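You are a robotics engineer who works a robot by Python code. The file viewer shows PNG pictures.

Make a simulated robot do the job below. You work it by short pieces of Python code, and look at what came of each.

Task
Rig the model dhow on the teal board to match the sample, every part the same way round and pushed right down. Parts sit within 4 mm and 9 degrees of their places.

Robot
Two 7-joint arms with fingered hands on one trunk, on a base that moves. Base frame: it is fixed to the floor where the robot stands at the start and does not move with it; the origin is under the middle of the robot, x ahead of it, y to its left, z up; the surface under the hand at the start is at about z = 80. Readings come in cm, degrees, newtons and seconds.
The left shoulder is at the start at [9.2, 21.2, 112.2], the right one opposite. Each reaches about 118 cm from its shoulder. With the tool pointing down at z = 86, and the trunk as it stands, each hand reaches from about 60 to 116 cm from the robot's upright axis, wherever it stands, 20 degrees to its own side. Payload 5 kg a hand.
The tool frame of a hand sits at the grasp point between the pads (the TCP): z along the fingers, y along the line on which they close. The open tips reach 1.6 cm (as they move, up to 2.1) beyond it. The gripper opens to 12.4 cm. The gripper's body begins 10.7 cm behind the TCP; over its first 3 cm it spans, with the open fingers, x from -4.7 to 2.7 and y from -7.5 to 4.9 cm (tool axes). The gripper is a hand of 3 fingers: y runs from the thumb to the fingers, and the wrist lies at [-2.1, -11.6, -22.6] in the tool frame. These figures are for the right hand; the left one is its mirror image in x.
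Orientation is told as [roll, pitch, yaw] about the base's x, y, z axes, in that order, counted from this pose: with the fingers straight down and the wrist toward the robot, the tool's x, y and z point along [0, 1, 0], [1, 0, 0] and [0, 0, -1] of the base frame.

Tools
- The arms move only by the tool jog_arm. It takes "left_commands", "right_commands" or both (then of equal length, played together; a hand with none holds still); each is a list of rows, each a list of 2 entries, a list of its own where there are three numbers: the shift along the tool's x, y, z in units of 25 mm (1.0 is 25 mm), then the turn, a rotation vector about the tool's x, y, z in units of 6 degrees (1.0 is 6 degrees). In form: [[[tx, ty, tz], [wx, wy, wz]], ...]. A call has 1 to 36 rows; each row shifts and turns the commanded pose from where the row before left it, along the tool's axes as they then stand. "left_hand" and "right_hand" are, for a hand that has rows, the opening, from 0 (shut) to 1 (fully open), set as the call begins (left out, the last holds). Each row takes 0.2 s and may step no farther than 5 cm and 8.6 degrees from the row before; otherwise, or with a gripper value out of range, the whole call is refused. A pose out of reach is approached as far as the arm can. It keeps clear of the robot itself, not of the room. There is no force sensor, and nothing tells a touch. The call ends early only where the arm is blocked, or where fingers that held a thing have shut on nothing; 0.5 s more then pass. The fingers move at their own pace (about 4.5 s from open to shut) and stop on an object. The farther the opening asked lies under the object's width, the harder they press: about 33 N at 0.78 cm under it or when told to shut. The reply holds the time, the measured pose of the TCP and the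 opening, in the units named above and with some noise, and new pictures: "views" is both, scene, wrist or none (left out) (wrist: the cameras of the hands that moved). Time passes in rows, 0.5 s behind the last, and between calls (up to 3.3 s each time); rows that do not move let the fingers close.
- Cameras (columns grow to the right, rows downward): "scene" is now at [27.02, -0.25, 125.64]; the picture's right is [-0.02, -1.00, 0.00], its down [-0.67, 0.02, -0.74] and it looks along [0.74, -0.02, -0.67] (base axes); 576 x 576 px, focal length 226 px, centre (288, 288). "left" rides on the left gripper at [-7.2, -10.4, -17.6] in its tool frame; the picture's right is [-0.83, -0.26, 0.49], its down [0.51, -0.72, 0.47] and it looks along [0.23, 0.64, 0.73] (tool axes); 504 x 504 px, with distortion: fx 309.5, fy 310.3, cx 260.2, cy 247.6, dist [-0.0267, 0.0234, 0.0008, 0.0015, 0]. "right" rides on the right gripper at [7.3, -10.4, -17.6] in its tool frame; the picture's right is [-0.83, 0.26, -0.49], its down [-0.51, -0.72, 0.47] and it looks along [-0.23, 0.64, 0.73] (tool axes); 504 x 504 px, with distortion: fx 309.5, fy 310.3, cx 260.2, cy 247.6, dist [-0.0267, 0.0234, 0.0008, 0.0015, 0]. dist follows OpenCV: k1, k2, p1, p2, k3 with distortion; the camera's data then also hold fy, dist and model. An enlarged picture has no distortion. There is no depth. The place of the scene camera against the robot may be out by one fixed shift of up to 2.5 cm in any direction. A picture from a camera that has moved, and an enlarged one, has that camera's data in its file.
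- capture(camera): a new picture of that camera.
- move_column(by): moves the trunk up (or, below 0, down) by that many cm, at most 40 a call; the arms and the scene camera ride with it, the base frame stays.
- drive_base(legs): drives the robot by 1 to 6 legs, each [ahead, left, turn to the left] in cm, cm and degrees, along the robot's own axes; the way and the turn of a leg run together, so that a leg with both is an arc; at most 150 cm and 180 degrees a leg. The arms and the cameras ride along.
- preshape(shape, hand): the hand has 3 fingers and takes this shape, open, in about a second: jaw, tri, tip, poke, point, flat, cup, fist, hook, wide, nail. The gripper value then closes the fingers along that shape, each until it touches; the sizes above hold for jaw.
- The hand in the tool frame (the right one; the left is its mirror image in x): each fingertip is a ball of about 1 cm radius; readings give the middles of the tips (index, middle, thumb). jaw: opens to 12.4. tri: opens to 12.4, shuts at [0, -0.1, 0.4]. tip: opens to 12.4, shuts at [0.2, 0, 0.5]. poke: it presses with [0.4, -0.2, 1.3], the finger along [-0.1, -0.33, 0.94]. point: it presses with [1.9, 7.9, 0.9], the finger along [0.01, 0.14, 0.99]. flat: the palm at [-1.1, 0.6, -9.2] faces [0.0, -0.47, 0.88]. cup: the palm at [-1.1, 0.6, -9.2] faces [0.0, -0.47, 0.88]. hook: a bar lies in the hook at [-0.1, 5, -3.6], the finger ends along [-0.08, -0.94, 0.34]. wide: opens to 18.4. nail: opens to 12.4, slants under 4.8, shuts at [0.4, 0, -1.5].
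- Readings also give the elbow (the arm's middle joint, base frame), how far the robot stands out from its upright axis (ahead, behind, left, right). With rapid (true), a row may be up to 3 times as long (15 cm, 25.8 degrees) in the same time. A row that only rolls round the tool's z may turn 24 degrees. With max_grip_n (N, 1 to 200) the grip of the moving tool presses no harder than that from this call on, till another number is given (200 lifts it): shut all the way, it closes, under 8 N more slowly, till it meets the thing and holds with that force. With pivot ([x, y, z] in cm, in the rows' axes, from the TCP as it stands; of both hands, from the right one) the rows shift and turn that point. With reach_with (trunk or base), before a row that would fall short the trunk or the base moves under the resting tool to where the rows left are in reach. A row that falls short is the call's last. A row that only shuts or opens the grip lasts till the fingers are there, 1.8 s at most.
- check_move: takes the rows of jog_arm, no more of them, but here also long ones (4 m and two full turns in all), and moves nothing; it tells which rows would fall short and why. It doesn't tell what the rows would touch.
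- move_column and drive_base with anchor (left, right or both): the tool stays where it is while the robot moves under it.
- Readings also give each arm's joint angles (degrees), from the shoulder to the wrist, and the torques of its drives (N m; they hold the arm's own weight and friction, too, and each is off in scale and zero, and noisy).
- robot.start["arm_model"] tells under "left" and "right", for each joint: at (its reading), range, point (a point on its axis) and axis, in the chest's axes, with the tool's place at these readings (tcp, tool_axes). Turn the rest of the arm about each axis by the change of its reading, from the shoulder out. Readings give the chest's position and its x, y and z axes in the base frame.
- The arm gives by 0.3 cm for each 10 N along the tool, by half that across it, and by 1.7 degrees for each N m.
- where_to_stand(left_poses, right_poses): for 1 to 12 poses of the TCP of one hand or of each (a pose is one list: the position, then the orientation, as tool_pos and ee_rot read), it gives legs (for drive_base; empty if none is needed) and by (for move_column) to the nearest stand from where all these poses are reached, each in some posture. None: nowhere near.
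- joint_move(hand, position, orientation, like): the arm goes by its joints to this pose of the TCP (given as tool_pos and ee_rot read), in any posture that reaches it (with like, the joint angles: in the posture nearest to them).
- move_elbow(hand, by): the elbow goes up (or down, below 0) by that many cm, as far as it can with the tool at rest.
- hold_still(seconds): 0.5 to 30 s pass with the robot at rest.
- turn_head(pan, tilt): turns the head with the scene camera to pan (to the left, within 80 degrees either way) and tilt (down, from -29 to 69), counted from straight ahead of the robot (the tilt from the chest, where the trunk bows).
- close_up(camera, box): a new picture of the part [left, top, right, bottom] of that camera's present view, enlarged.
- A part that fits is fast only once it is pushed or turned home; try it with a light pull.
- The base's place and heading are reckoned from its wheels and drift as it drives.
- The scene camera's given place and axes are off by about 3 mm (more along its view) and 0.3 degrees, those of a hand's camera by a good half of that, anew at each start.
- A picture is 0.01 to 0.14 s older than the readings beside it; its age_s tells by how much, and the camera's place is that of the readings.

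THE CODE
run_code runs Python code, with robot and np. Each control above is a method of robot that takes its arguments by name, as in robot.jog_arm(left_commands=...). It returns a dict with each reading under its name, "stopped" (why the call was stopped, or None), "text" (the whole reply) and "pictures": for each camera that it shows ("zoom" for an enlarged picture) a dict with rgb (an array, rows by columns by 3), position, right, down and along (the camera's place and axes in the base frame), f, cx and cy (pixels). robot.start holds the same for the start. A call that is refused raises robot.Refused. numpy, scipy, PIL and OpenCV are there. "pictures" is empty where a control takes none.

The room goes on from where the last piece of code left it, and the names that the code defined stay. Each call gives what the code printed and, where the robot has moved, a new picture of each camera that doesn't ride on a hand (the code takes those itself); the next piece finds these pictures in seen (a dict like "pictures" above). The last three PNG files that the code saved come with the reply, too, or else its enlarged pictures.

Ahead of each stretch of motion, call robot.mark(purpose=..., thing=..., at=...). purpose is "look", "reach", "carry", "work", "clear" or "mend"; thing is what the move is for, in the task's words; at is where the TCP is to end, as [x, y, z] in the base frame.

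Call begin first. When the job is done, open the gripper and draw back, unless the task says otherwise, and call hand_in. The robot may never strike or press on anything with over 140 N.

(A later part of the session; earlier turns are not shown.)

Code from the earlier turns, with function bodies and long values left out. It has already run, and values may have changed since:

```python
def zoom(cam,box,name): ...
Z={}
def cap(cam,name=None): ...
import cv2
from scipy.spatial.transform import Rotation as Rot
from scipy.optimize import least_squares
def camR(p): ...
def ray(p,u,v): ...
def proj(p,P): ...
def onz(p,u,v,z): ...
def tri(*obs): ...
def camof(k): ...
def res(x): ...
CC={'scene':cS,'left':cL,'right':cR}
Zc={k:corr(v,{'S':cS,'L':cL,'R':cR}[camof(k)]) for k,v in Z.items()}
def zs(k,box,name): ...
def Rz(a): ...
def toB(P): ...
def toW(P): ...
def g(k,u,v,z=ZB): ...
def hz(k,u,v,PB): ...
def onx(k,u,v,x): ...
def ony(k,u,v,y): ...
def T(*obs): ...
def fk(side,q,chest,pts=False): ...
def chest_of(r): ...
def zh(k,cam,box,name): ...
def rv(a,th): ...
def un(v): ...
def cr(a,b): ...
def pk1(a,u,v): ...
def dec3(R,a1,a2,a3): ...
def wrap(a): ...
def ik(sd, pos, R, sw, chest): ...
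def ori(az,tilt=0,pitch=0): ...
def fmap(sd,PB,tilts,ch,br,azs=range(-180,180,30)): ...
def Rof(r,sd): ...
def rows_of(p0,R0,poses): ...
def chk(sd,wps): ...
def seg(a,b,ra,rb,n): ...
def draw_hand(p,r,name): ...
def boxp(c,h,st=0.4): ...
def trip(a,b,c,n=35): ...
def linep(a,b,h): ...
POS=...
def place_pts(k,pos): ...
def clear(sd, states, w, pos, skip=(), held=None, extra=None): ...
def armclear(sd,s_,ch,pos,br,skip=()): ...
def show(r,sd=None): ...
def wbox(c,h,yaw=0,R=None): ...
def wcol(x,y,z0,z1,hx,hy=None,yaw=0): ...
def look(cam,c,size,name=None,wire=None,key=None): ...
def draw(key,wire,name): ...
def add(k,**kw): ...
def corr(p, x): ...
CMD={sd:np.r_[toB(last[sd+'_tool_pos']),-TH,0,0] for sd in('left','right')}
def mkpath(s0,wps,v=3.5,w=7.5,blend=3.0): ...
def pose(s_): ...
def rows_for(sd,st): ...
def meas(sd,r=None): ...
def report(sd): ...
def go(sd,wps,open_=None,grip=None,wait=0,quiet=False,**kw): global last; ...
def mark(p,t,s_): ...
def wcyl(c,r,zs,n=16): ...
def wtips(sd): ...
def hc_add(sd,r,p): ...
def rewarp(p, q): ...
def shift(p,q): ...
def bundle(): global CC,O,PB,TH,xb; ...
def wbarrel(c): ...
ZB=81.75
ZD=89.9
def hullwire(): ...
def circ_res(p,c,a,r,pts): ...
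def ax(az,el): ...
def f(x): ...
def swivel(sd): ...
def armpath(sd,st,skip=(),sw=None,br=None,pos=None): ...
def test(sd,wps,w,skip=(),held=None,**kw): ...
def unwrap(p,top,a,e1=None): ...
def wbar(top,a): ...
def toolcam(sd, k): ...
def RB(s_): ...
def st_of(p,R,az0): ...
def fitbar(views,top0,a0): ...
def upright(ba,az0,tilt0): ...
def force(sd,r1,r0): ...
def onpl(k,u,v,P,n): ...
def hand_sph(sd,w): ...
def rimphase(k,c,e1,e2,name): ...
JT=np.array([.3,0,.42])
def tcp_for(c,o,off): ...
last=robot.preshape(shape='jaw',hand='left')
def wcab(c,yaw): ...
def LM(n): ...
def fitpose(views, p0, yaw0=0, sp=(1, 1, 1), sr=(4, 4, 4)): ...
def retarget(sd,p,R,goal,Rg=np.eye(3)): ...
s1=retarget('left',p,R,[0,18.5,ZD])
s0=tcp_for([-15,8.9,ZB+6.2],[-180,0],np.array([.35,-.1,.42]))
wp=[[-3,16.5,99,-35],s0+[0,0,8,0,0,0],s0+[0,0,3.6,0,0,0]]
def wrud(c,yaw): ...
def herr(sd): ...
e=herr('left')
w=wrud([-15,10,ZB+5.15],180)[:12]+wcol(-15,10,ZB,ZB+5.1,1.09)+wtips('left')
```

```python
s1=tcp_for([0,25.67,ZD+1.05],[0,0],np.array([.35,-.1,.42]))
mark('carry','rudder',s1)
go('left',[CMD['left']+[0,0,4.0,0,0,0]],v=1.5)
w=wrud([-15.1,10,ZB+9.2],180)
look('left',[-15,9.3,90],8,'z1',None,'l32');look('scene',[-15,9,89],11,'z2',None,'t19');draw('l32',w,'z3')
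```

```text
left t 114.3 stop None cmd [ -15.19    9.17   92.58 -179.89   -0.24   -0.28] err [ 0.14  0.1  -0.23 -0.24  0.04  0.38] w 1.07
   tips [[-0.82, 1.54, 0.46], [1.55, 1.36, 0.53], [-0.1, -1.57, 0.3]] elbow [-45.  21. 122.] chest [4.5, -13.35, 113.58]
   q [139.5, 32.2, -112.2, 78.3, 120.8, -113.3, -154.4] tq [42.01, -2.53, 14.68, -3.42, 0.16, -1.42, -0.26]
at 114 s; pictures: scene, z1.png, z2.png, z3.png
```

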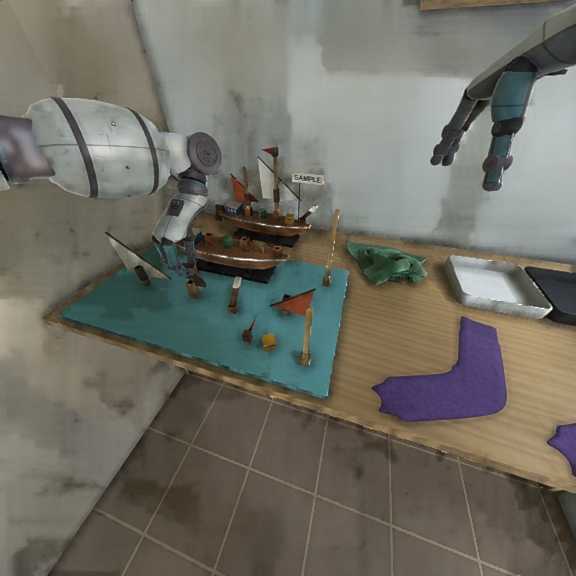

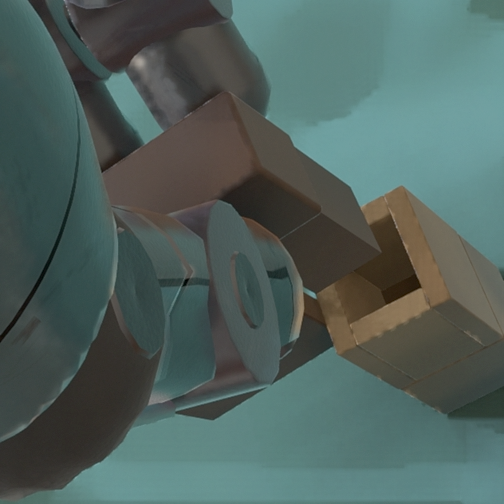

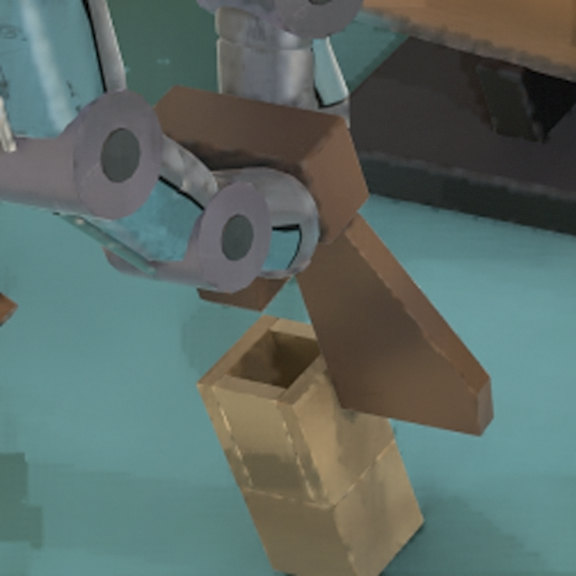

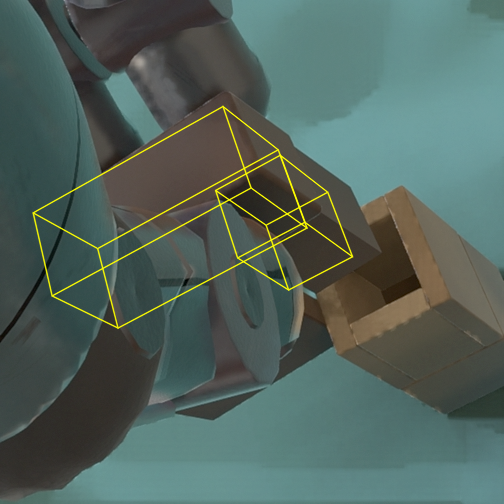

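```python
wp=[CMD['left']+[1,1,9,25,0,0],s1+[0,0,10,-10,0,0],s1+[0,0,6,0,0,0],s1+[0,0,2.9,0,0,0]]
wp[2][1]+=.1;wp[3][1]+=.1
heldp=(place_pts('rudder',POS)+[0,0,4]-CMD['left'][:3])@RB(CMD['left'])
test('left',wp,1.2,['rudder'],held=heldp,blend=4)
go('left',wp,blend=4,w=8);print(swivel('left'))
look('left',[0,24.8,91.3],7.5,'z1',None,'l33');look('scene',[0,25.7,91],9,'z2',None,'t20');
```

```text
28 rows; every row is in reach {'hull': 2.9, 'held-hull': 0.5, 'cabin': 2.4, 'held-cabin': 1.8} 
   arm ('swivel', (22, 22, 22, 22), array([ 147.,   46., -123.,   76.,  104.,  -42.,    8.]), array([-55.,  28., 124.]), {})
left t 120.0 stop None cmd [ 0.1  25.42 94.27  0.    0.    0.  ] err [ 0.15  0.08 -0.11  0.18 -0.2  -0.3 ] w 1.07
   tips [[-0.77, 1.53, 0.51], [1.58, 1.31, 0.52], [-0.1, -1.57, 0.3]] elbow [-55.  28. 123.] chest [4.52, -13.4, 113.27]
   q [145.9, 46.6, -120.5, 76.0, 103.1, -42.8, 8.2] tq [41.29, -7.76, 16.4, -4.72, 0.06, 1.15, -0.29]
20
at 120 s; pictures: scene, z1.png, z2.png
```

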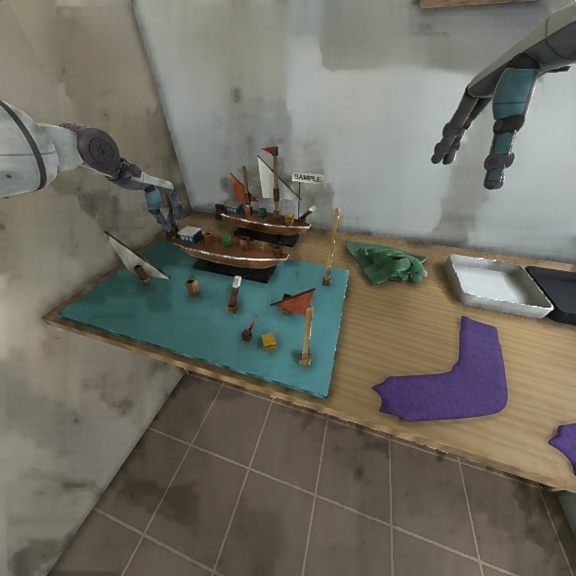

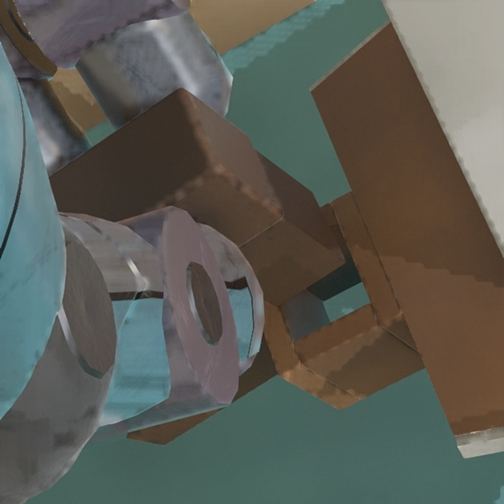

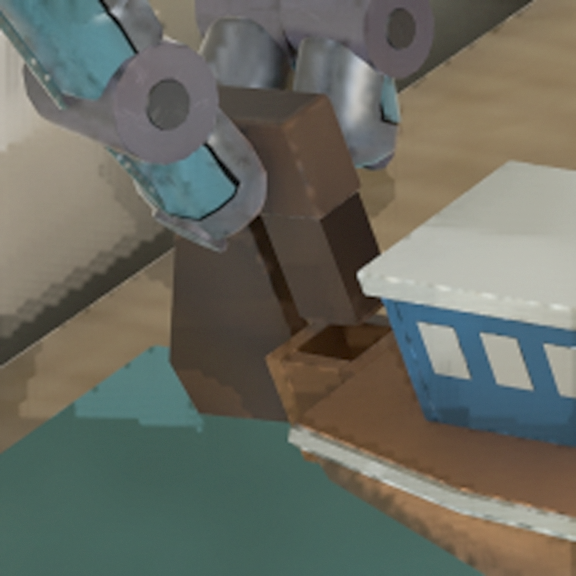

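```python
for n,a_,b_ in(('htFF',(181,86),(326,93)),('htNF',(212,160),(281,120)),('hbNF',(283,217),(319,220)),('hbFF',(252,145),(361,190)),('pNF',(342,263),(361,326)),('pNA',(275,303),(302,317)),('oNA',(276,371),(265,358)),('iNA',(296,347),(295,350)),('iNF',(371,305),(352,361)),('stN',(456,436),(290,430))): print(n,T(('l33',*a_),('t20',*b_)))
L=2.2;hi=.69
RP=lambda *u:[(m,x) for m,x in zip([(.7,-.6,1.86),(-.7,-.6,1.86),(-.7,-.6,0),(.7,-.6,0),(-.6,-.6,-L),(.6,-.6,-L),(-.6,.6,-L),(-.6,.6,0)],u) if x]
RL=lambda *u:[(m,x) for m,x in zip(['rudNA',(-hi,24.55+hi,ZD),(-hi,24.55-hi,ZD),(3,23.52,ZD),(-3,23.52,ZD),(-1.09,23.52,ZD),(1.09,23.52,ZD)],u) if x]
p,R=fitpose([('l33',RP((181,86),(212,160),(283,217),(252,145),(342,263),(314,195),(275,303)),RL((276,371),(296,347),(371,305),(311,93),(456,436),(403,311),(351,192))),
('t20',RP((326,93),(281,120),(319,220),(361,190),(361,326),None,(302,317),(263,213)),RL((265,358),(295,350),(352,361),None,(290,430)))],[0,24.55,ZD+2.8])
print(p+R@[0,0,-L],retarget('left',p,R,[0,24.55,ZD]))
```

```text
htFF (array([ 0.8 , 23.75, 94.97]), [0.03, 0.03])
htNF (array([-0.52, 23.66, 95.07]), [0.01, 0.01])
hbNF (array([-0.59, 23.63, 92.99]), [0.03, 0.03])
hbFF (array([ 0.69, 23.67, 92.97]), [0.07, 0.07])
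pNF (array([-0.45, 23.71, 90.59]), [0.04, 0.04])
pNA (array([-0.61, 24.9 , 90.7 ]), [0.01, 0.01])
oNA (array([-1.31, 25.46, 90.07]), [0.01, 0.01])
iNA (array([-1.11, 24.95, 90.19]), [0.06, 0.06])
iNF (array([-1.04, 23.65, 90.13]), [0.04, 0.04])
stN (array([-3.3 , 23.31, 89.95]), [0.06, 0.06])
pos [ 0.44 24.58 92.74] rot [-1.68  3.45  3.8 ] +- [0.04 0.03 0.05 0.42 0.56 1.04] cam [-0.2  -0.15 -0.1  -0.1   0.01  0.06] max res 4.0
[ 0.31 24.51 90.54] [-0.38 25.37 91.44 -3.86  1.79 -3.39]
at 120 s; pictures: none, as the robot has not moved
```

```python
look('left',[0,24.4,91.2],4.2,'z1',None,'l34');look('scene',[0,24.5,91.4],5,'z2',None,'t21');
def bright(key,name,gm=.55,hi_=170,wire=None):
    p=Zc[key];q=dict(p);q['rgb']=np.clip((p['rgb']/hi_)**(gm/.75)*255,0,255).astype(np.uint8);Zc['_b']=q;draw('_b',wire,name);del Zc['_b']
bright('l34','z1',.9,130);bright('t21','z2',.9,130)
```

```text
at 120 s; pictures: z1.png, z2.png
```

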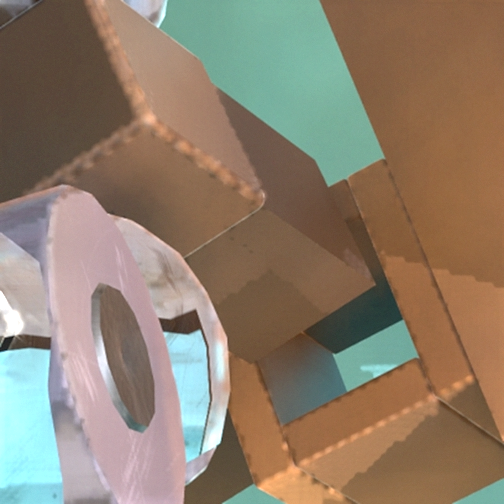

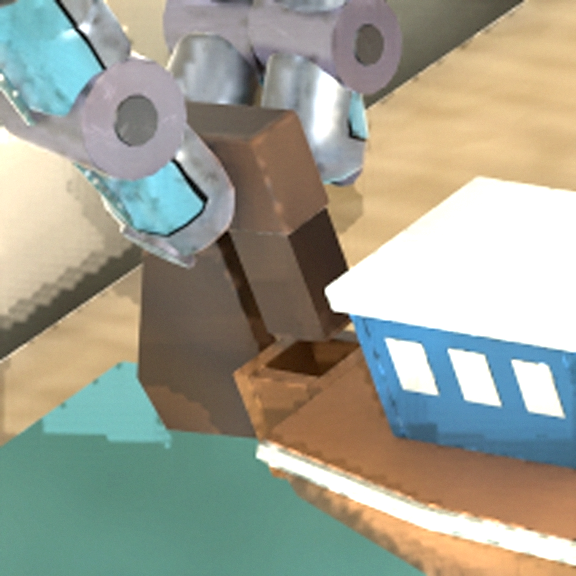

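```python
def pres(p,M,uv):
    M=np.atleast_2d(M);q=proj(p,toW(M))
    if len(q)==1: return list(q[0]-uv)
    d=un(q[1]-q[0]);return [d[0]*(uv[1]-q[0,1])-d[1]*(uv[0]-q[0,0])]
def fitheld(sd,views,dims,sdims,p0,yaw0=0):
    # views(d) -> [(key, hand-camera key of that stop, part points, board points)]; the last view's stop is the present one
    V0=views(np.array(dims));TP={v[1]:toolcam(sd,v[1]) for v in V0};tp,tR=TP[V0[-1][1]]
    cams=sorted({tuple(Z[v[0]]['position']) for v in V0});nd=len(dims)
    def f(x):
        R=tR.T@Rot.from_rotvec(np.radians(x[3:6])).as_matrix()@Rz(yaw0);p=tR.T@(x[:3]-tp);r=[]
        for k,hk,pp,ll in views(x[6:6+nd]):
            i=6+nd+3*cams.index(tuple(Z[k]['position']));j=6+nd+3*cams.index(tuple(Z[hk]['position']));off=x[i:i+3];offh=x[j:j+3];a,B=TP[hk]
            for M,uv in pp: r+=pres(Zc[k],(np.array(M,float)@R.T+p)@B.T+a-offh+off,uv)
            for M,uv in ll: r+=pres(Zc[k],(LM(M) if isinstance(M,str) else np.array(M,float))+off,uv)
        return np.r_[np.array(r)/2,(x[:3]-p0)/1,x[3:6]/5,(x[6:6+nd]-dims)/sdims,x[6+nd:]/.13]
    s=least_squares(f,np.r_[p0,0,0,0,dims,np.zeros(3*len(cams))],loss='soft_l1',f_scale=1.5)
    j=6+nd+3*cams.index(tuple(Z[V0[-1][1]]['position']));p=s.x[:3]-s.x[j:j+3];Cv=np.linalg.inv(s.jac.T@s.jac);A=np.zeros((6,len(s.x)));A[:,:6]=np.eye(6);A[:3,j:j+3]=-np.eye(3)
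    print('pos',p,'rot',s.x[3:6],'+-',np.sqrt(np.diag(A@Cv@A.T)),'dims',s.x[6:6+nd],'cam',s.x[6+nd:],'max res',np.abs(s.fun).max().round(1),np.abs(s.fun).argmax(),'rms',s.fun.std().round(2))
    return p,Rot.from_rotvec(np.radians(s.x[3:6])).as_matrix()@Rz(yaw0)
def views(d):
    h,L,hi,H,hw,yl,bw,by,bz,ys=d;ho=1.09
    return [('l32','l32',[((-h,-h,-L),(381,253)),((h,-h,-L),(350,187)),((-h,h,-L),(318,293)),((-h,-h,0),(321,212)),((-bw,by,bz),(214,420))],[((-15-ho,10+ho,ZB+5.1),(400,184)),((-15+ho,10+ho,ZB+5.1),(446,305)),((-15+ho,10-ho,ZB+5.1),(334,355))]),
    ('t19','l32',[((h,-h,-L),(199,298)),((h,h,-L),(262,311)),((-hw,-h,H),(176,86)),((-hw,yl,H),(346,117)),((bw,by,bz),(481,436))],[((-15-ho,10+ho,ZB+5.1),(197,384)),((-15+ho,10+ho,ZB+5.1),(264,316)),((-15-ho,10-ho,ZB+5.1),(298,405))]),
    ('l33','l33',[((-bw,by,bz),(164,444)),((hw,-h,H),(181,86))],[((3,ys-1.05,ZD),(311,93)),((-3,ys-1.05,ZD),(456,436))]),
    ('t21','l33',[((-h,-h,-L),(327,342)),((-h,h,-L),(270,333)),((-h,-h,0),(289,235)),((h,-h,0),(328,207)),((-h,h,0),(231,229)),((hw,-h,H),(295,109)),((-bw,by,bz),(170,428))],[((-ho,ys+ho,ZD),(233,374)),((-hi,ys+hi,ZD),(263,366)),((-hi,ys-hi,ZD),(321,376))]),
    ('l34','l33',[((-h,-h,-L),(376,285)),((h,-h,-L),(315,160)),((-h,h,-L),(255,362)),((-h,-h,0),(263,207)),((h,-h,0),(215,85))],[((-hi,ys+hi,ZD),(281,427)),((-hi,ys-hi,ZD),(418,357)),((ho,ys-hi,ZD),(346,180)),((-ho,ys+ho,ZD),(254,486))])]
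p,R=fitheld('left',views,[.6,2.3,.69,2,.7,2.85,.35,4.3,-4.9,24.55],[.05,.2,.05,.2,.08,.1,.08,.2,.3,.01],[0.2,24.5,ZD+2.9])
print(p+R@[0,0,-2.35],retarget('left',p,R,[0,24.55,ZD]))
```

```text
pos [ 0.36 24.52 92.71] rot [-1.65  0.99  4.03] +- [0.03 0.02 0.04 0.33 0.38 0.42] dims [ 0.64  2.14  0.69  2.02  0.75  2.85  0.28  4.38 -4.93 24.55] cam [ 0.01 -0.03  0.01 -0.04  0.03  0.06 -0.18 -0.09 -0.17 -0.2   0.12  0.  ] max res 4.1 68 rms 1.03
[ 0.32 24.46 90.36] [-0.23 25.42 91.48 -4.04  1.68 -0.93]
at 120 s; pictures: none, as the robot has not moved
```

```python
def look(cam,c,size,name=None,wire=None,key=None):
    p=corr(cap(cam),CC[cam]);W=toW(c);u,v=proj(p,W)[0];h=size/2*p['f']/((W-p['position'])@p['along']);N=p['rgb'].shape[0]
    h=min(max(h,8),N/2);u=min(max(u,h),N-h);v=min(max(v,h),N-h)
    z=robot.close_up(camera=cam,box=[int(round(u-h)),int(round(v-h)),int(round(u+h)),int(round(v+h))])['pictures']['zoom']
    k=N/(size*z['f']/((W-p['position'])@p['along']))
    if k>1.25:  # enlarge further by resampling
        u,v=proj(corr(z,CC[cam]),W)[0];q=dict(z);q['f']=z['f']*k;q['cx']=N/2+(z['cx']-u)*k;q['cy']=N/2+(z['cy']-v)*k
        M=np.array([[k,0,(q['cx']-.5)-k*(z['cx']-.5)],[0,k,(q['cy']-.5)-k*(z['cy']-.5)]]);q['rgb']=cv2.warpAffine(z['rgb'],M,(N,N),flags=cv2.INTER_CUBIC);z=q
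    key=key or name;Z[key]=z;Zc[key]=corr(z,CC[cam]);Zc[key]['cam']=cam
    if name: draw(key,wire,name)
    return Zc[key]
s1=retarget('left',p,R,[0,24.55,ZD]);ref=last
go('left',[s1+[0,0,2.38,0,0,0]],v=.6,w=3);print('F',force('left',last,ref))
look('left',[0,24.5,90.6],4.2,key='l35');look('scene',[0,24.7,90.8],5,key='t22');bright('l35','z1',.9,140);bright('t22','z2',.9,140)
```

```text
left t 121.2 stop None cmd [-0.23 25.42 93.86 -4.04  1.68 -0.93] err [ 0.18  0.06 -0.13  0.02 -0.08 -0.17] w 1.07
   tips [[-0.77, 1.53, 0.51], [1.58, 1.31, 0.52], [-0.1, -1.57, 0.3]] elbow [-56.  29. 123.] chest [4.5, -13.37, 113.27]
   q [145.0, 47.4, -119.4, 76.8, 103.0, -42.0, 3.5] tq [41.0, -7.54, 16.35, -4.59, 0.03, 1.08, -0.27]
F [ 0.2 -0.1  0.2]
at 121 s; pictures: scene, z1.png, z2.png
```

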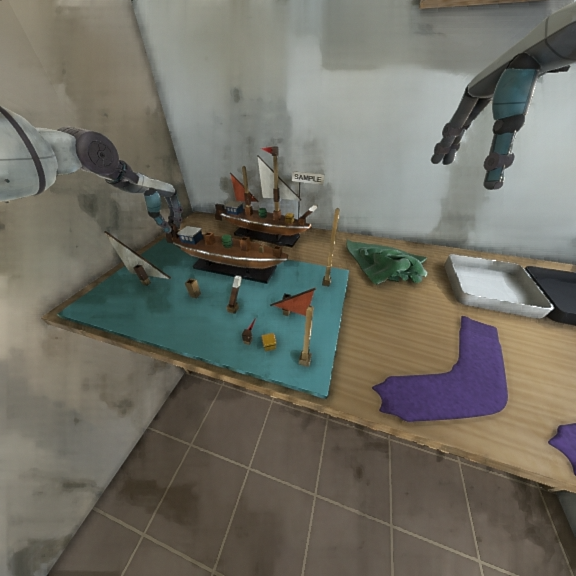

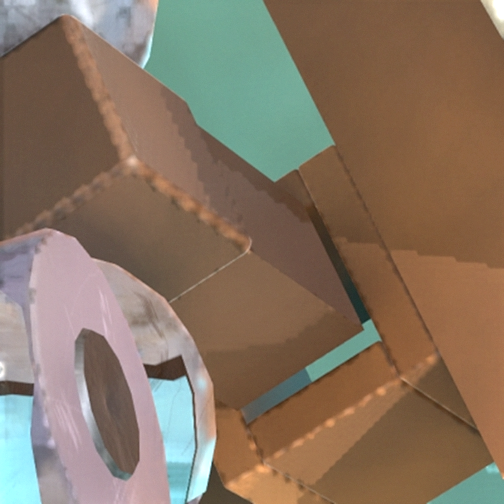

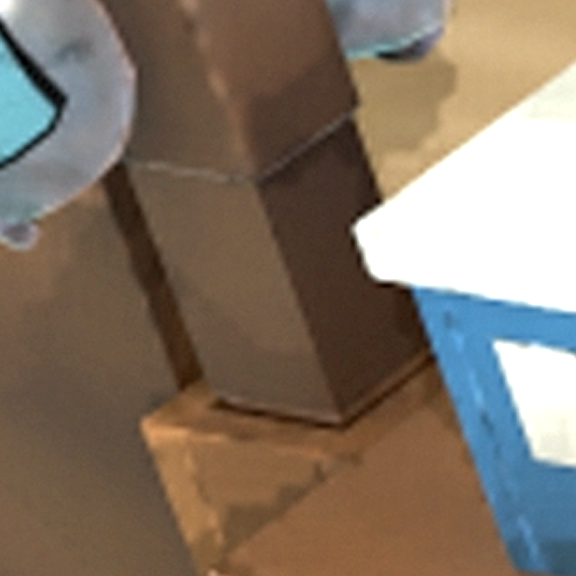

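```python
s1=s1+[-.08,0,0,0,0,0]
go('left',[s1+[0,0,2.36,0,0,0],s1+[0,0,1.6,0,0,0]],v=.35,blend=.03);print('F',force('left',last,ref))
look('left',[0,24.5,90.6],5,key='l35');look('scene',[0,25,90.8],8,key='t22');bright('l35','z1',.9,140);bright('t22','z2',.9,140)
```

```text
left t 122.4 stop None cmd [-0.31 25.42 93.08 -4.04  1.68 -0.93] err [ 0.13  0.05 -0.13  0.02 -0.08 -0.17] w 1.07
   tips [[-0.77, 1.53, 0.51], [1.58, 1.31, 0.52], [-0.1, -1.57, 0.3]] elbow [-56.  29. 122.] chest [4.52, -13.4, 113.27]
   q [144.5, 47.6, -119.4, 77.1, 102.5, -41.6, 3.8] tq [40.23, -7.67, 16.91, -4.27, -0.18, 1.19, -0.16]
F [-0.8 -0.5  0.7]
at 122 s; pictures: scene, z1.png, z2.png
```

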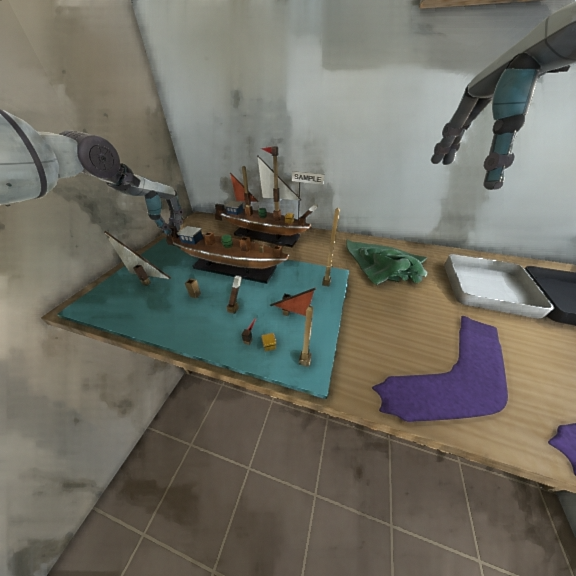

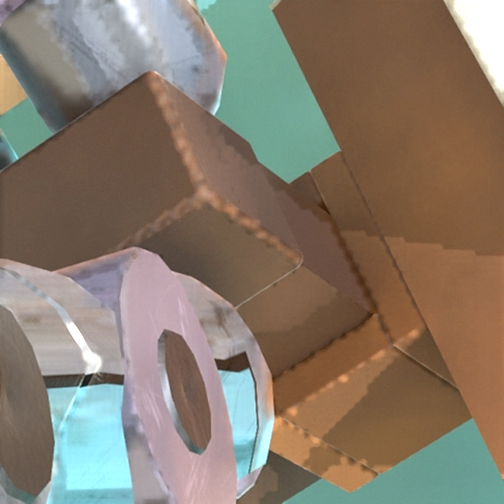

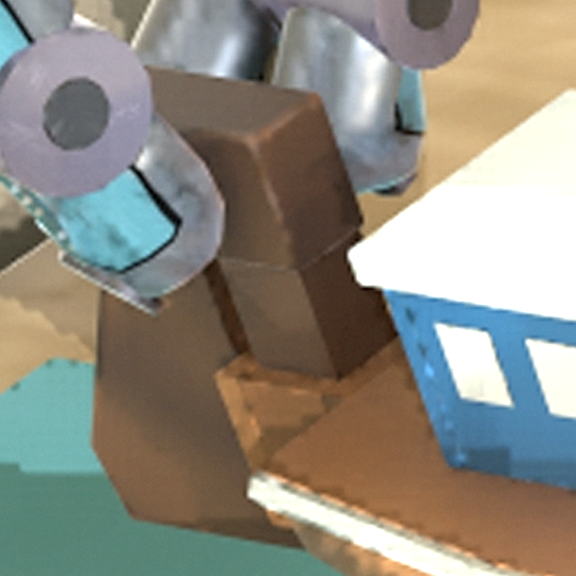

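```python
mark('work','rudder',s1)
go('left',[s1+[0,0,-.25,0,0,0]],v=.9);print('F',force('left',last,ref))
POS['rudder']=([0,24.55,ZD-2],0)
look('scene',[0,25,90.3],8,key='t22');bright('t22','z1',.9,140,wbox(np.array([0,25.65,ZD+1]),[.73,1.74,1]))
def wmast(c,H,hs,R=np.eye(3)): return wbox(np.array(c)+R@[0,0,hs/2],[.64,.64,hs/2],R=R)+wbox(np.array(c)+R@[0,0,(hs+H-.5)/2],[.5,.5,(H-.5-hs)/2],R=R)
look('scene',[-26,-25,90],19,'z2',wmast([-26,-25,ZB],17.4,3.6)+wcol(-26,-25,ZB,ZB+2,1.09),'t23');look('scene',[-15,-3,85.5],10,'z3',wcol(-17,-3,ZB,ZB+2,1.09),'t24')
for t in(-70,-80,-88):
    for az in(0,-90):
        for s_ in(tcp_for([-26,-25,ZB+13],[az,t],JT),tcp_for([0,12,ZD+13],[az,t],JT)): print(az,t,clear('left',[s_],3,POS,['mizzen']),armpath('left',[s_],sw=0))
```

```text
left t 123.8 stop None cmd [-0.31 25.42 91.23 -4.04  1.68 -0.93] err [ 0.03 -0.03 -0.03  0.02  0.02 -0.37] w 1.09
   tips [[-0.77, 1.53, 0.51], [1.58, 1.31, 0.52], [0.0, -1.64, 0.32]] elbow [-56.  29. 122.] chest [4.59, -13.45, 113.57]
   q [143.6, 47.5, -120.4, 77.2, 102.2, -39.7, 4.1] tq [37.63, -7.88, 15.15, -3.65, 0.06, 0.65, -0.27]
F [0.4 0.4 3.4]
0 -70 {} ('swivel', (0, 0, 0, 0), array([110.,  59., -92., 135.,  43., -13., 111.]), array([-64.,  33., 106.]), {})
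0 -70 {} ('swivel', (0, 0, 0, 0), array([121.,  50., -89.,  68., 160., -53.,  -3.]), array([-56.,  30., 111.]), {})
-90 -70 {'red': 1.4} ('swivel', (0, 0, 0, 0), array([117.,  21., -93.,  83., 157., -95., -21.]), array([-38.,  15., 106.]), {})
-90 -70 {'sample': -0.3} ('NO IK at', array([  0.29,  12.  , 103.33, -90.  , -70.  ,   0.  ]))
0 -80 {} ('swivel', (0, 0, 0, 0), array([105.,  59., -92., 133.,  -2.,  -4., 157.]), array([-64.,  33., 103.]), {})
0 -80 {'white': 2.8} ('swivel', (-8, -8, -8, -8), array([111.,  49., -76.,  66., 161., -55.,  -0.]), array([-56.,  30., 106.]), {'white': 3.2})
-90 -80 {'hull': 0.6, 'red': -0.2} ('swivel', (-4, -4, -4, -4), array([112.,  20., -90.,  80., 160., -99., -14.]), array([-38.,  13., 102.]), {'hull': 2.5, 'bowsprit': 3.1})
-90 -80 {'sample': -0.4} ('NO IK at', array([  0.36,  12.  , 103.27, -90.  , -80.  ,   0.  ]))
0 -88 {} ('swivel', (0, 0, 0, 0), array([ 101.,   59.,  -92.,  131.,  -89.,   -7., -116.]), array([-65.,  32., 101.]), {})
0 -88 {'white': -0.2} ('swivel', (-16, -16, -16, -16), array([103.,  47., -64.,  65., 159., -57.,   3.]), array([-55.,  29., 101.]), {'white': -0.1})
-90 -88 {'hull': -1.7, 'red': -0.5} ('swivel', (-8, -8, -8, -8), array([ 107.,   19.,  -87.,   78.,  162., -102.,   -7.]), array([-38.,  13.,  99.]), {'hull': 0.0, 'bowsprit': 0.0, 'red': 5.9})
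-90 -88 {'sample': -0.4} ('NO IK at', array([  0.41,  12.  , 103.21, -90.  , -88.  ,   0.  ]))
at 124 s; pictures: scene, z1.png, z2.png, z3.png
```

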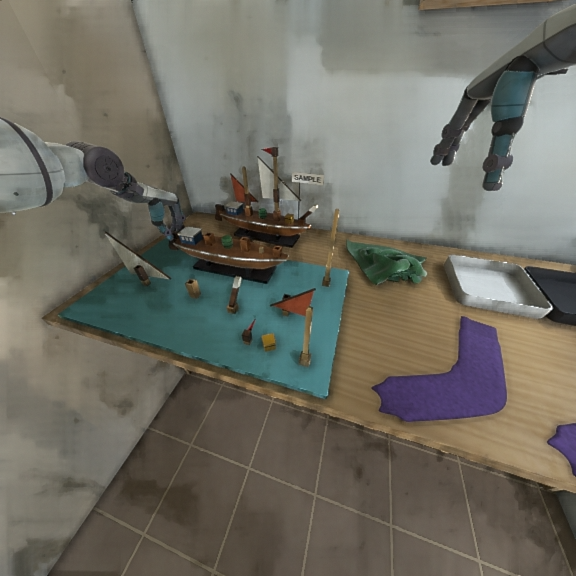

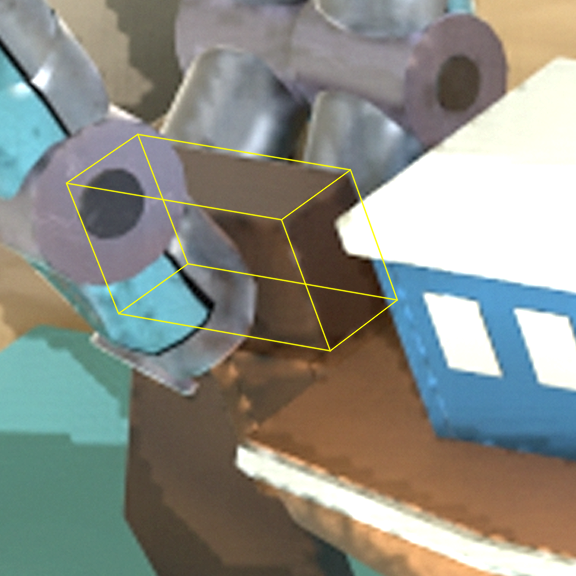

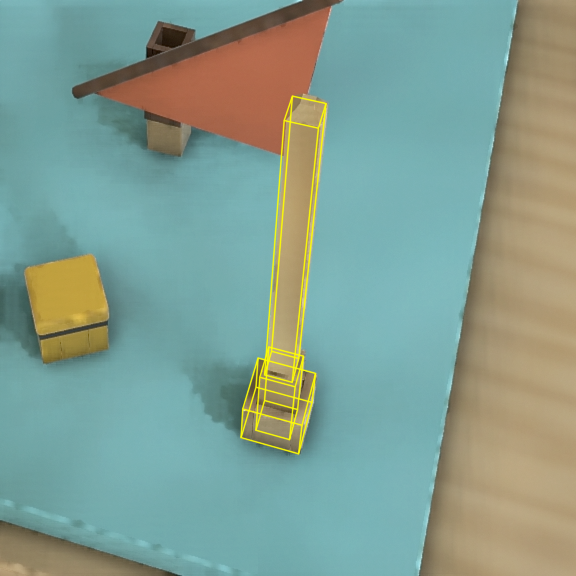

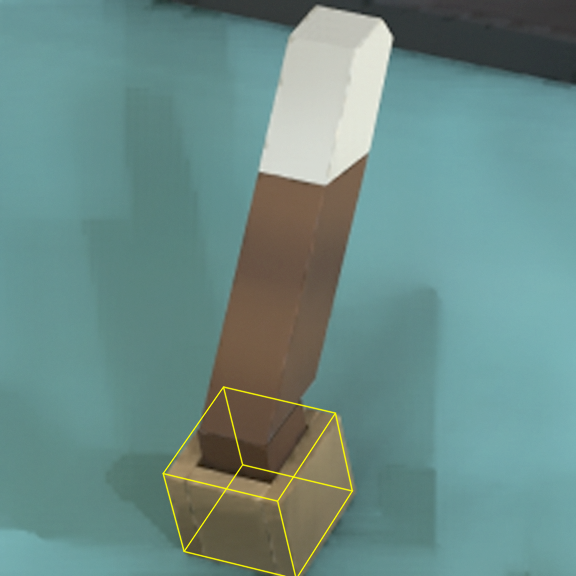

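```python
for n,a_,b_ in(('heelL',(198,431),(202,421)),('heelR',(265,443),(266,433)),('wL',(259,171),(253,189)),('wR',(326,185),(318,201)),('wRb',(368,152),(338,170)),('tipL',(291,35),(278,67)),('tipR',(358,47),(341,80)),('endL',(317,5),(294,38)),('endR',(382,18),(357,50))): print(n,T(('t24',*a_),('h2',*b_)))
print([ony('t24',u,v,-3.62) for u,v in[(265,443),(326,185),(358,47),(382,18),(393,38),(368,152),(316,380),(302,397),(308,422)]])
JT=np.array([.35,-.05,.42])
for t in(-30,-38):
    s0=tcp_for([-14.9,-3,ZB+4.6],[90,t],JT);s1b=tcp_for([0,-12.1,ZD+4.9],[0,t],JT)
    wp=[CMD['left']+[0,0,6,0,0,0],s0+[-1,0,11,0,0,0],s0]
    test('left',wp,3.4,['bowsprit','rudder'],blend=4)
    test('left',wp+[s0+[0,0,12,0,0,0],s1b+[0,0,5,0,0,0],s1b],3.4,['bowsprit','rudder'],blend=4)
```

```text
heelL (array([-17.47,  -2.34,  84.3 ]), [0.01, 0.01])
heelR (array([-17.46,  -3.63,  84.38]), [0.02, 0.02])
wL (array([-14.13,  -2.34,  87.43]), [0.03, 0.03])
wR (array([-14.2 ,  -3.67,  87.52]), [0.02, 0.02])
wRb (array([-12.65,  -3.61,  86.94]), [0.03, 0.03])
tipL (array([-12.27,  -2.28,  88.97]), [0.03, 0.03])
tipR (array([-12.25,  -3.55,  88.98]), [0.05, 0.05])
endL (array([-11.36,  -2.32,  88.96]), [0.02, 0.02])
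endR (array([-11.45,  -3.63,  89.05]), [0.02, 0.02])
[array([-17.44,  -3.62,  84.38]), array([-14.11,  -3.62,  87.45]), array([-12.34,  -3.62,  89.13]), array([-11.43,  -3.62,  89.06]), array([-11.19,  -3.62,  88.42]), array([-12.65,  -3.62,  86.97]), array([-15.61,  -3.62,  84.14]), array([-16.12,  -3.62,  84.21]), array([-16.11,  -3.62,  83.58])]
20 rows; every row is in reach {'table': 2.9, 'hull': 1.2, 'cabin': 1.9} 
   arm ('swivel', (20, 12, 20, 12), array([ 131.,   36., -108.,  125.,   50., -104.,  170.]), array([-46.,  24., 116.]), {})
35 rows; every row is in reach {'hull': 1.2, 'cabin': 1.9} 
   arm ('swivel', (20, 12, 20, 12), array([ 136.,   39., -105.,   97.,   93.,  -35.,   51.]), array([-48.,  25., 120.]), {})
21 rows; every row is in reach {'table': 2.8, 'hull': 1.1, 'cabin': 1.9} 
   arm ('swivel', (20, 4, 20, 4), array([ 122.,   39., -100.,  128.,   37., -109.,  170.]), array([-48.,  26., 110.]), {})
35 rows; every row is in reach {'hull': 1.2, 'cabin': 1.9} 
   arm ('swivel', (20, 4, 20, 4), array([128.,  41., -95.,  96.,  96., -36.,  47.]), array([-49.,  26., 114.]), {})
at 124 s; pictures: scene
```

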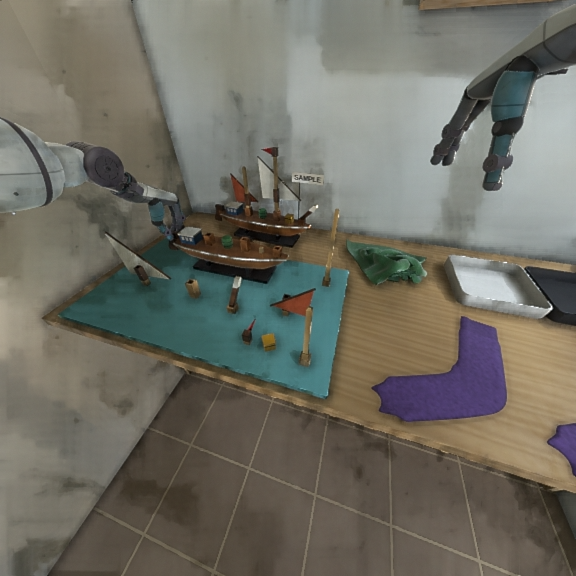

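```python
mark('clear','rudder',CMD['left']+[0,0,6,0,0,0])
go('left',[CMD['left']+[0,0,.2,0,0,0]],open_=3.6,v=.8,wait=4,quiet=True)
s0=tcp_for([-14.35,-2.98,86.35],[90,-36],JT)
mark('reach','bowsprit',s0)
zt=RB(s0)[:,2]
wp=[CMD['left']+[0,0,7,0,0,0],s0+[-3,0,11,0,0,0],s0-np.r_[zt*3.2,0,0,0]]
go('left',wp,blend=4);print(swivel('left'))
def wspr(c,R): # c: foot of the peg; R: as on the boat is the identity
    d=np.array([0,-np.cos(np.radians(43)),np.sin(np.radians(43))]);M=np.c_[[1,0,0],d,np.cross([1,0,0],d)]
    return wbox(c+R@[0,0,1.1],[.64,.64,1.1],R=R)+wbox(c+R@(np.array([0,0,2.13])+d*3.5),[.65,3.5,.66],R=R@M)
w=wspr(np.array([-17,-2.98,ZB]),Rz(90))[12:]+wcol(-17,-3,ZB,ZB+2,1.09)+wtips('left')
look('left',[-14.5,-3,87],10,'z1',w,'l36');look('scene',[-15,-3,87],13,'z2',w,'t25');look('scene',[0,24,89],12,'z3');e=herr('left')
```

```text
left t 129.9 stop None cmd [-16.19  -2.93  89.48  90.   -36.     0.  ] err [ 0.05  0.12 -0.12 -0.22 -0.2   0.1 ] w 3.53
   tips [[-0.87, 2.76, 0.46], [1.66, 2.78, 0.49], [0.01, -2.9, 0.41]] elbow [-48.  26. 116.] chest [4.52, -13.34, 113.59]
   q [130.6, 39.1, -105.6, 129.2, 44.8, -105.9, 172.4] tq [33.62, -0.42, 14.51, 1.54, -1.43, -0.87, -0.32]
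10
hand error [ 0.17  0.02 -0.08] [ 0.05  0.12 -0.12]
at 130 s; pictures: scene, z1.png, z2.png, z3.png
```

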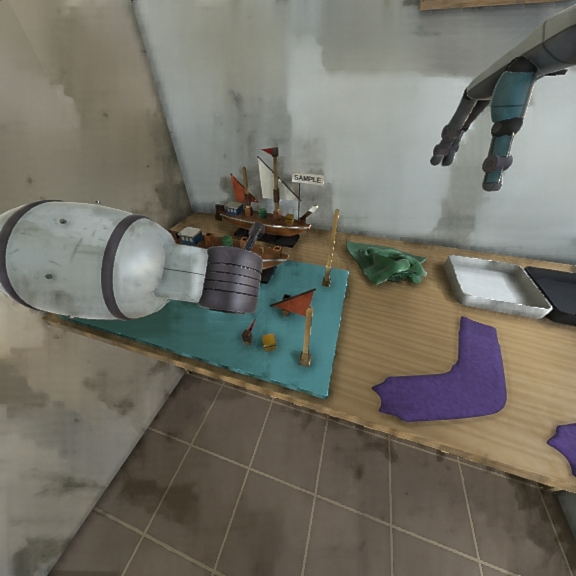

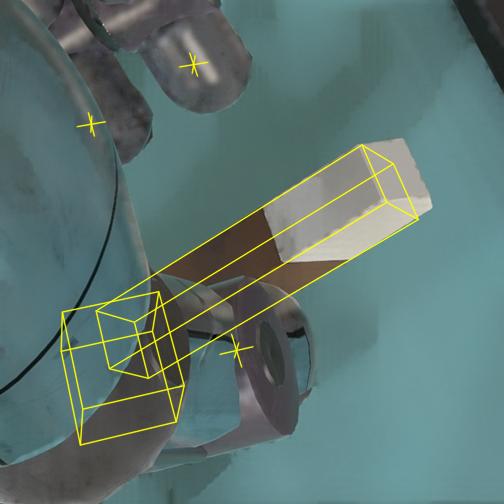

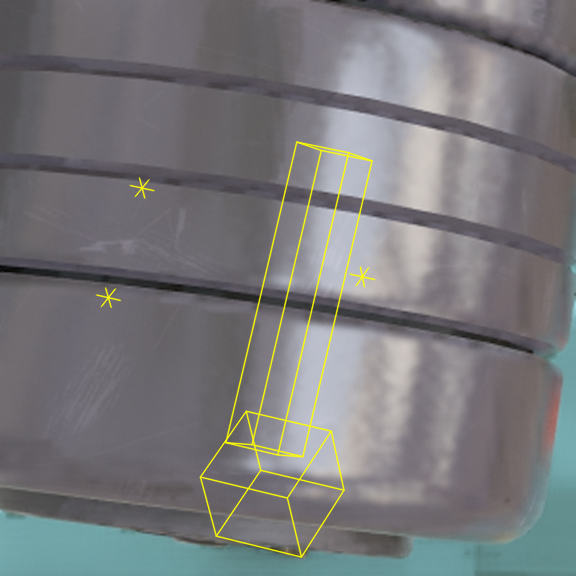

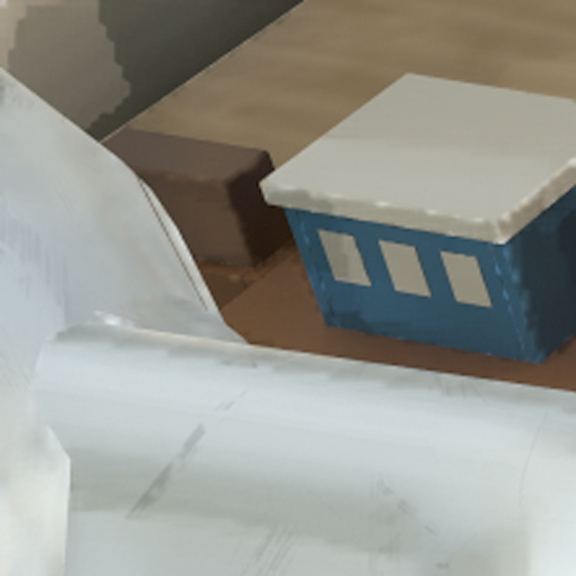

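```python
e[3:]=0
go('left',[s0-e],v=2.5,open_=3.0,quiet=True)
look('left',[-13.5,-3,87.2],7,'z1',None,'l37')
go('left',[],open_=0,grip=11,wait=4)
look('left',[-13.5,-3,87.2],7,'z2',None,'l38');
```

```text
left t 133.1 stop None cmd [-14.43  -3.    87.    90.   -36.     0.  ] err [-0.01 -0.01 -0.06 -0.22 -0.2   0.1 ] w 1.05
   tips [[-0.95, 1.31, 0.4], [1.61, 1.4, 0.5], [-0.02, -1.62, 0.36]] elbow [-47.  25. 114.] chest [4.53, -13.35, 113.59]
   q [128.2, 37.7, -106.3, 126.3, 42.4, -104.6, 172.3] tq [34.43, -0.23, 14.73, 1.38, -1.4, -0.9, -0.32]
at 133 s; pictures: scene, z1.png, z2.png
```

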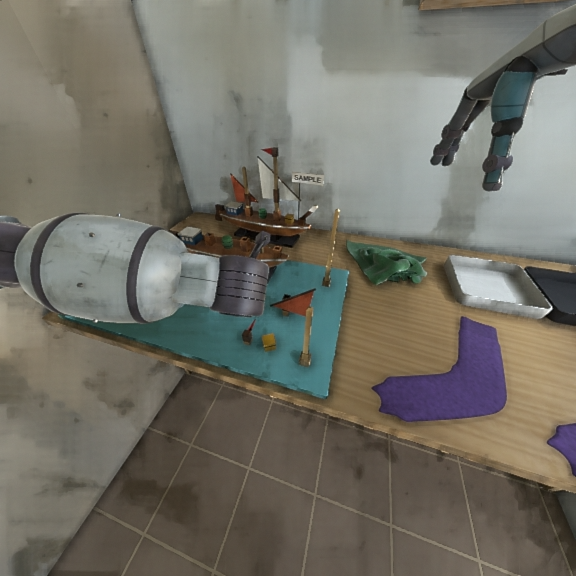

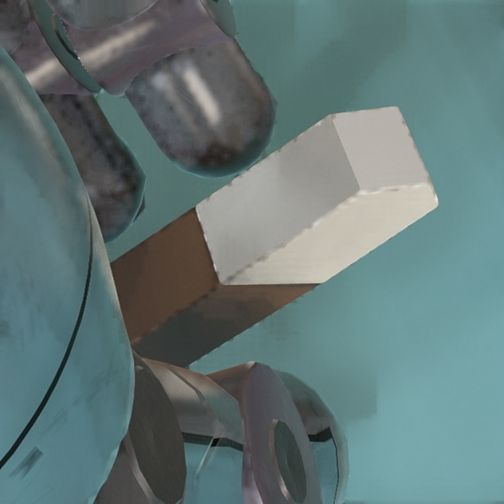

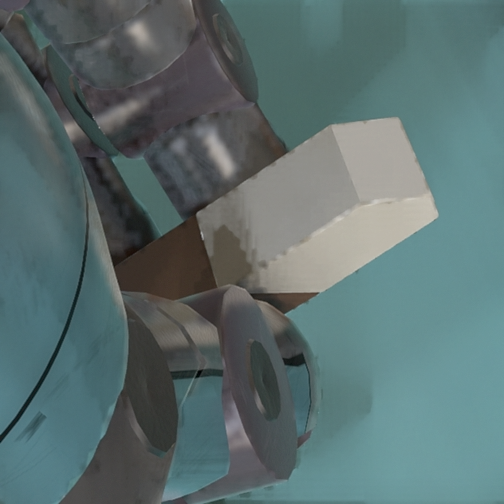

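```python
s1=np.array([0,-12.6,ZD+5.25,0,-36,0])
mark('carry','bowsprit',s1)
heldp=(place_pts('bowsprit',POS)-CMD['left'][:3])@RB(CMD['left'])
wp=[CMD['left']+[0,0,8,0,0,0],np.r_[-10,-7,101,45,-36,0],s1+[0,0,7,0,0,0],s1+[0,0,3.2,0,0,0]]
test('left',wp,1.2,['bowsprit'],held=heldp,blend=4)
go('left',wp,blend=4,v=3);print(swivel('left'))
look('left',[0,-12.5,95.5],12,'z1',None,'l39');look('scene',[0,-10,92.8],5,key='t26');bright('t26','z2',.9,170);look('scene',[0,-12.5,96],12,'z3',None,'t27');
```

```text
18 rows; every row is in reach {'held-table': 1.1, 'hull': 3.8, 'held-hull': 0.9} 
   arm ('swivel', (6, 6, 6, 6), array([132.,  40., -98.,  96.,  97., -37.,  49.]), array([-49.,  26., 117.]), {})
left t 137.2 stop None cmd [  0.   -12.6   98.35   0.   -36.     0.  ] err [ 0.1   0.3  -0.09  0.08 -0.3  -0.2 ] w 1.04
   tips [[-0.95, 1.31, 0.4], [1.53, 1.33, 0.47], [-0.02, -1.62, 0.36]] elbow [-49.  26. 117.] chest [4.55, -13.35, 113.62]
   q [131.7, 40.3, -97.0, 95.6, 97.1, -37.3, 48.4] tq [41.08, -0.78, 19.07, -0.48, -0.07, 1.47, -0.23]
5
at 137 s; pictures: scene, z1.png, z2.png, z3.png
```

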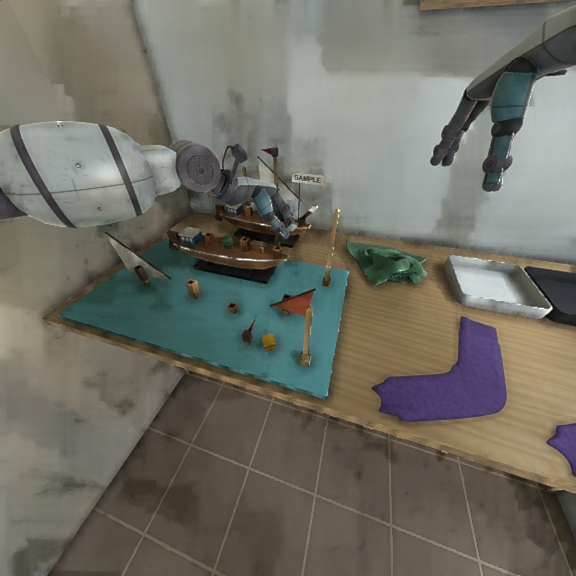

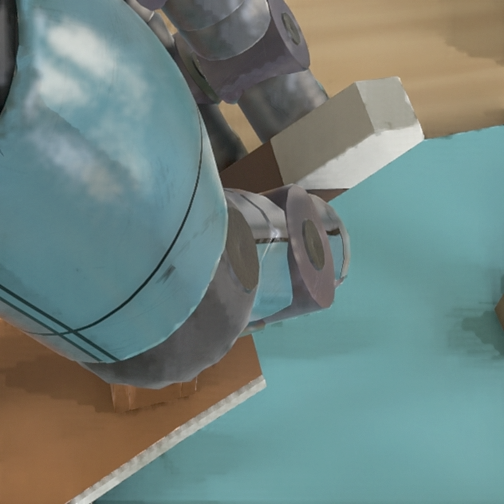

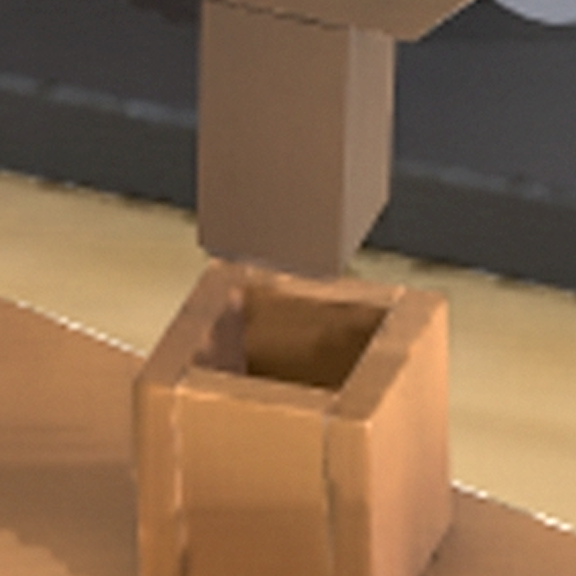

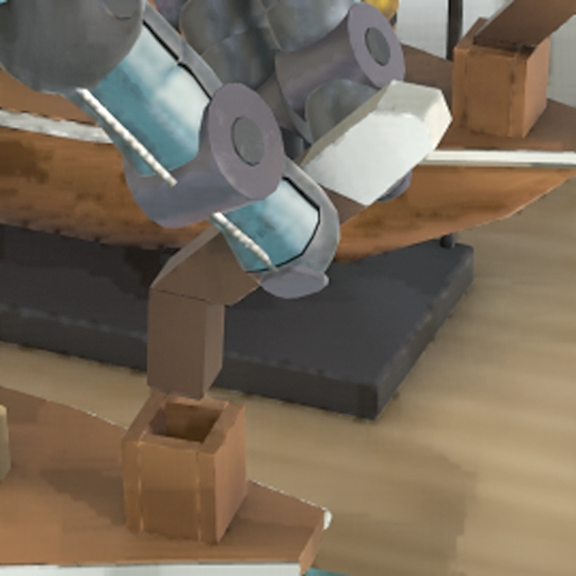

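```python
look('left',[0,-13.6,98.6],7,'z1',None,'l40');look('left',[-1.2,-11,90],6,'z2',None,'l41');cap('right','z3');
```

```text
at 137 s; pictures: z1.png, z2.png, z3.png
```

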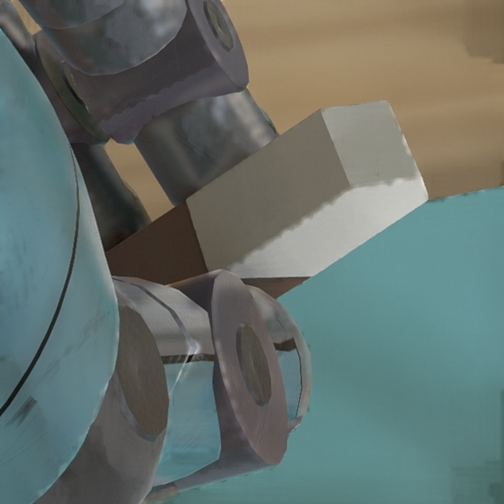

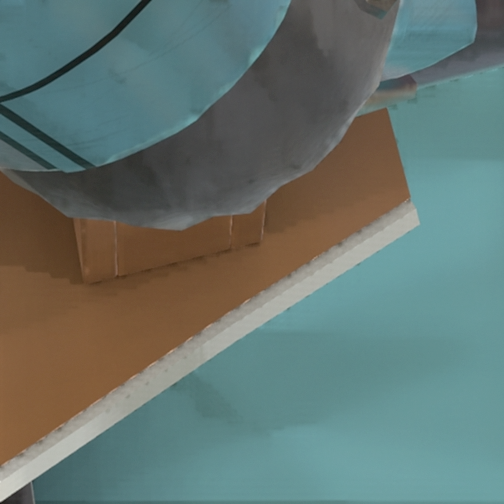

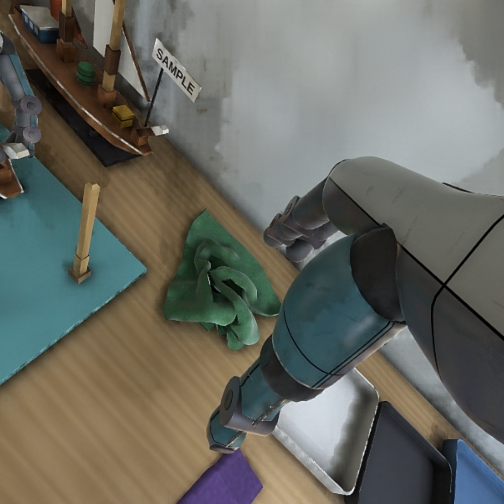

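```python
zh('r9','right',[0,138,62,200],'z1');Zc['r9']['cam']='right';bright('r9','z1',.9,170)
```

```text
at 137 s; pictures: z1.png
```

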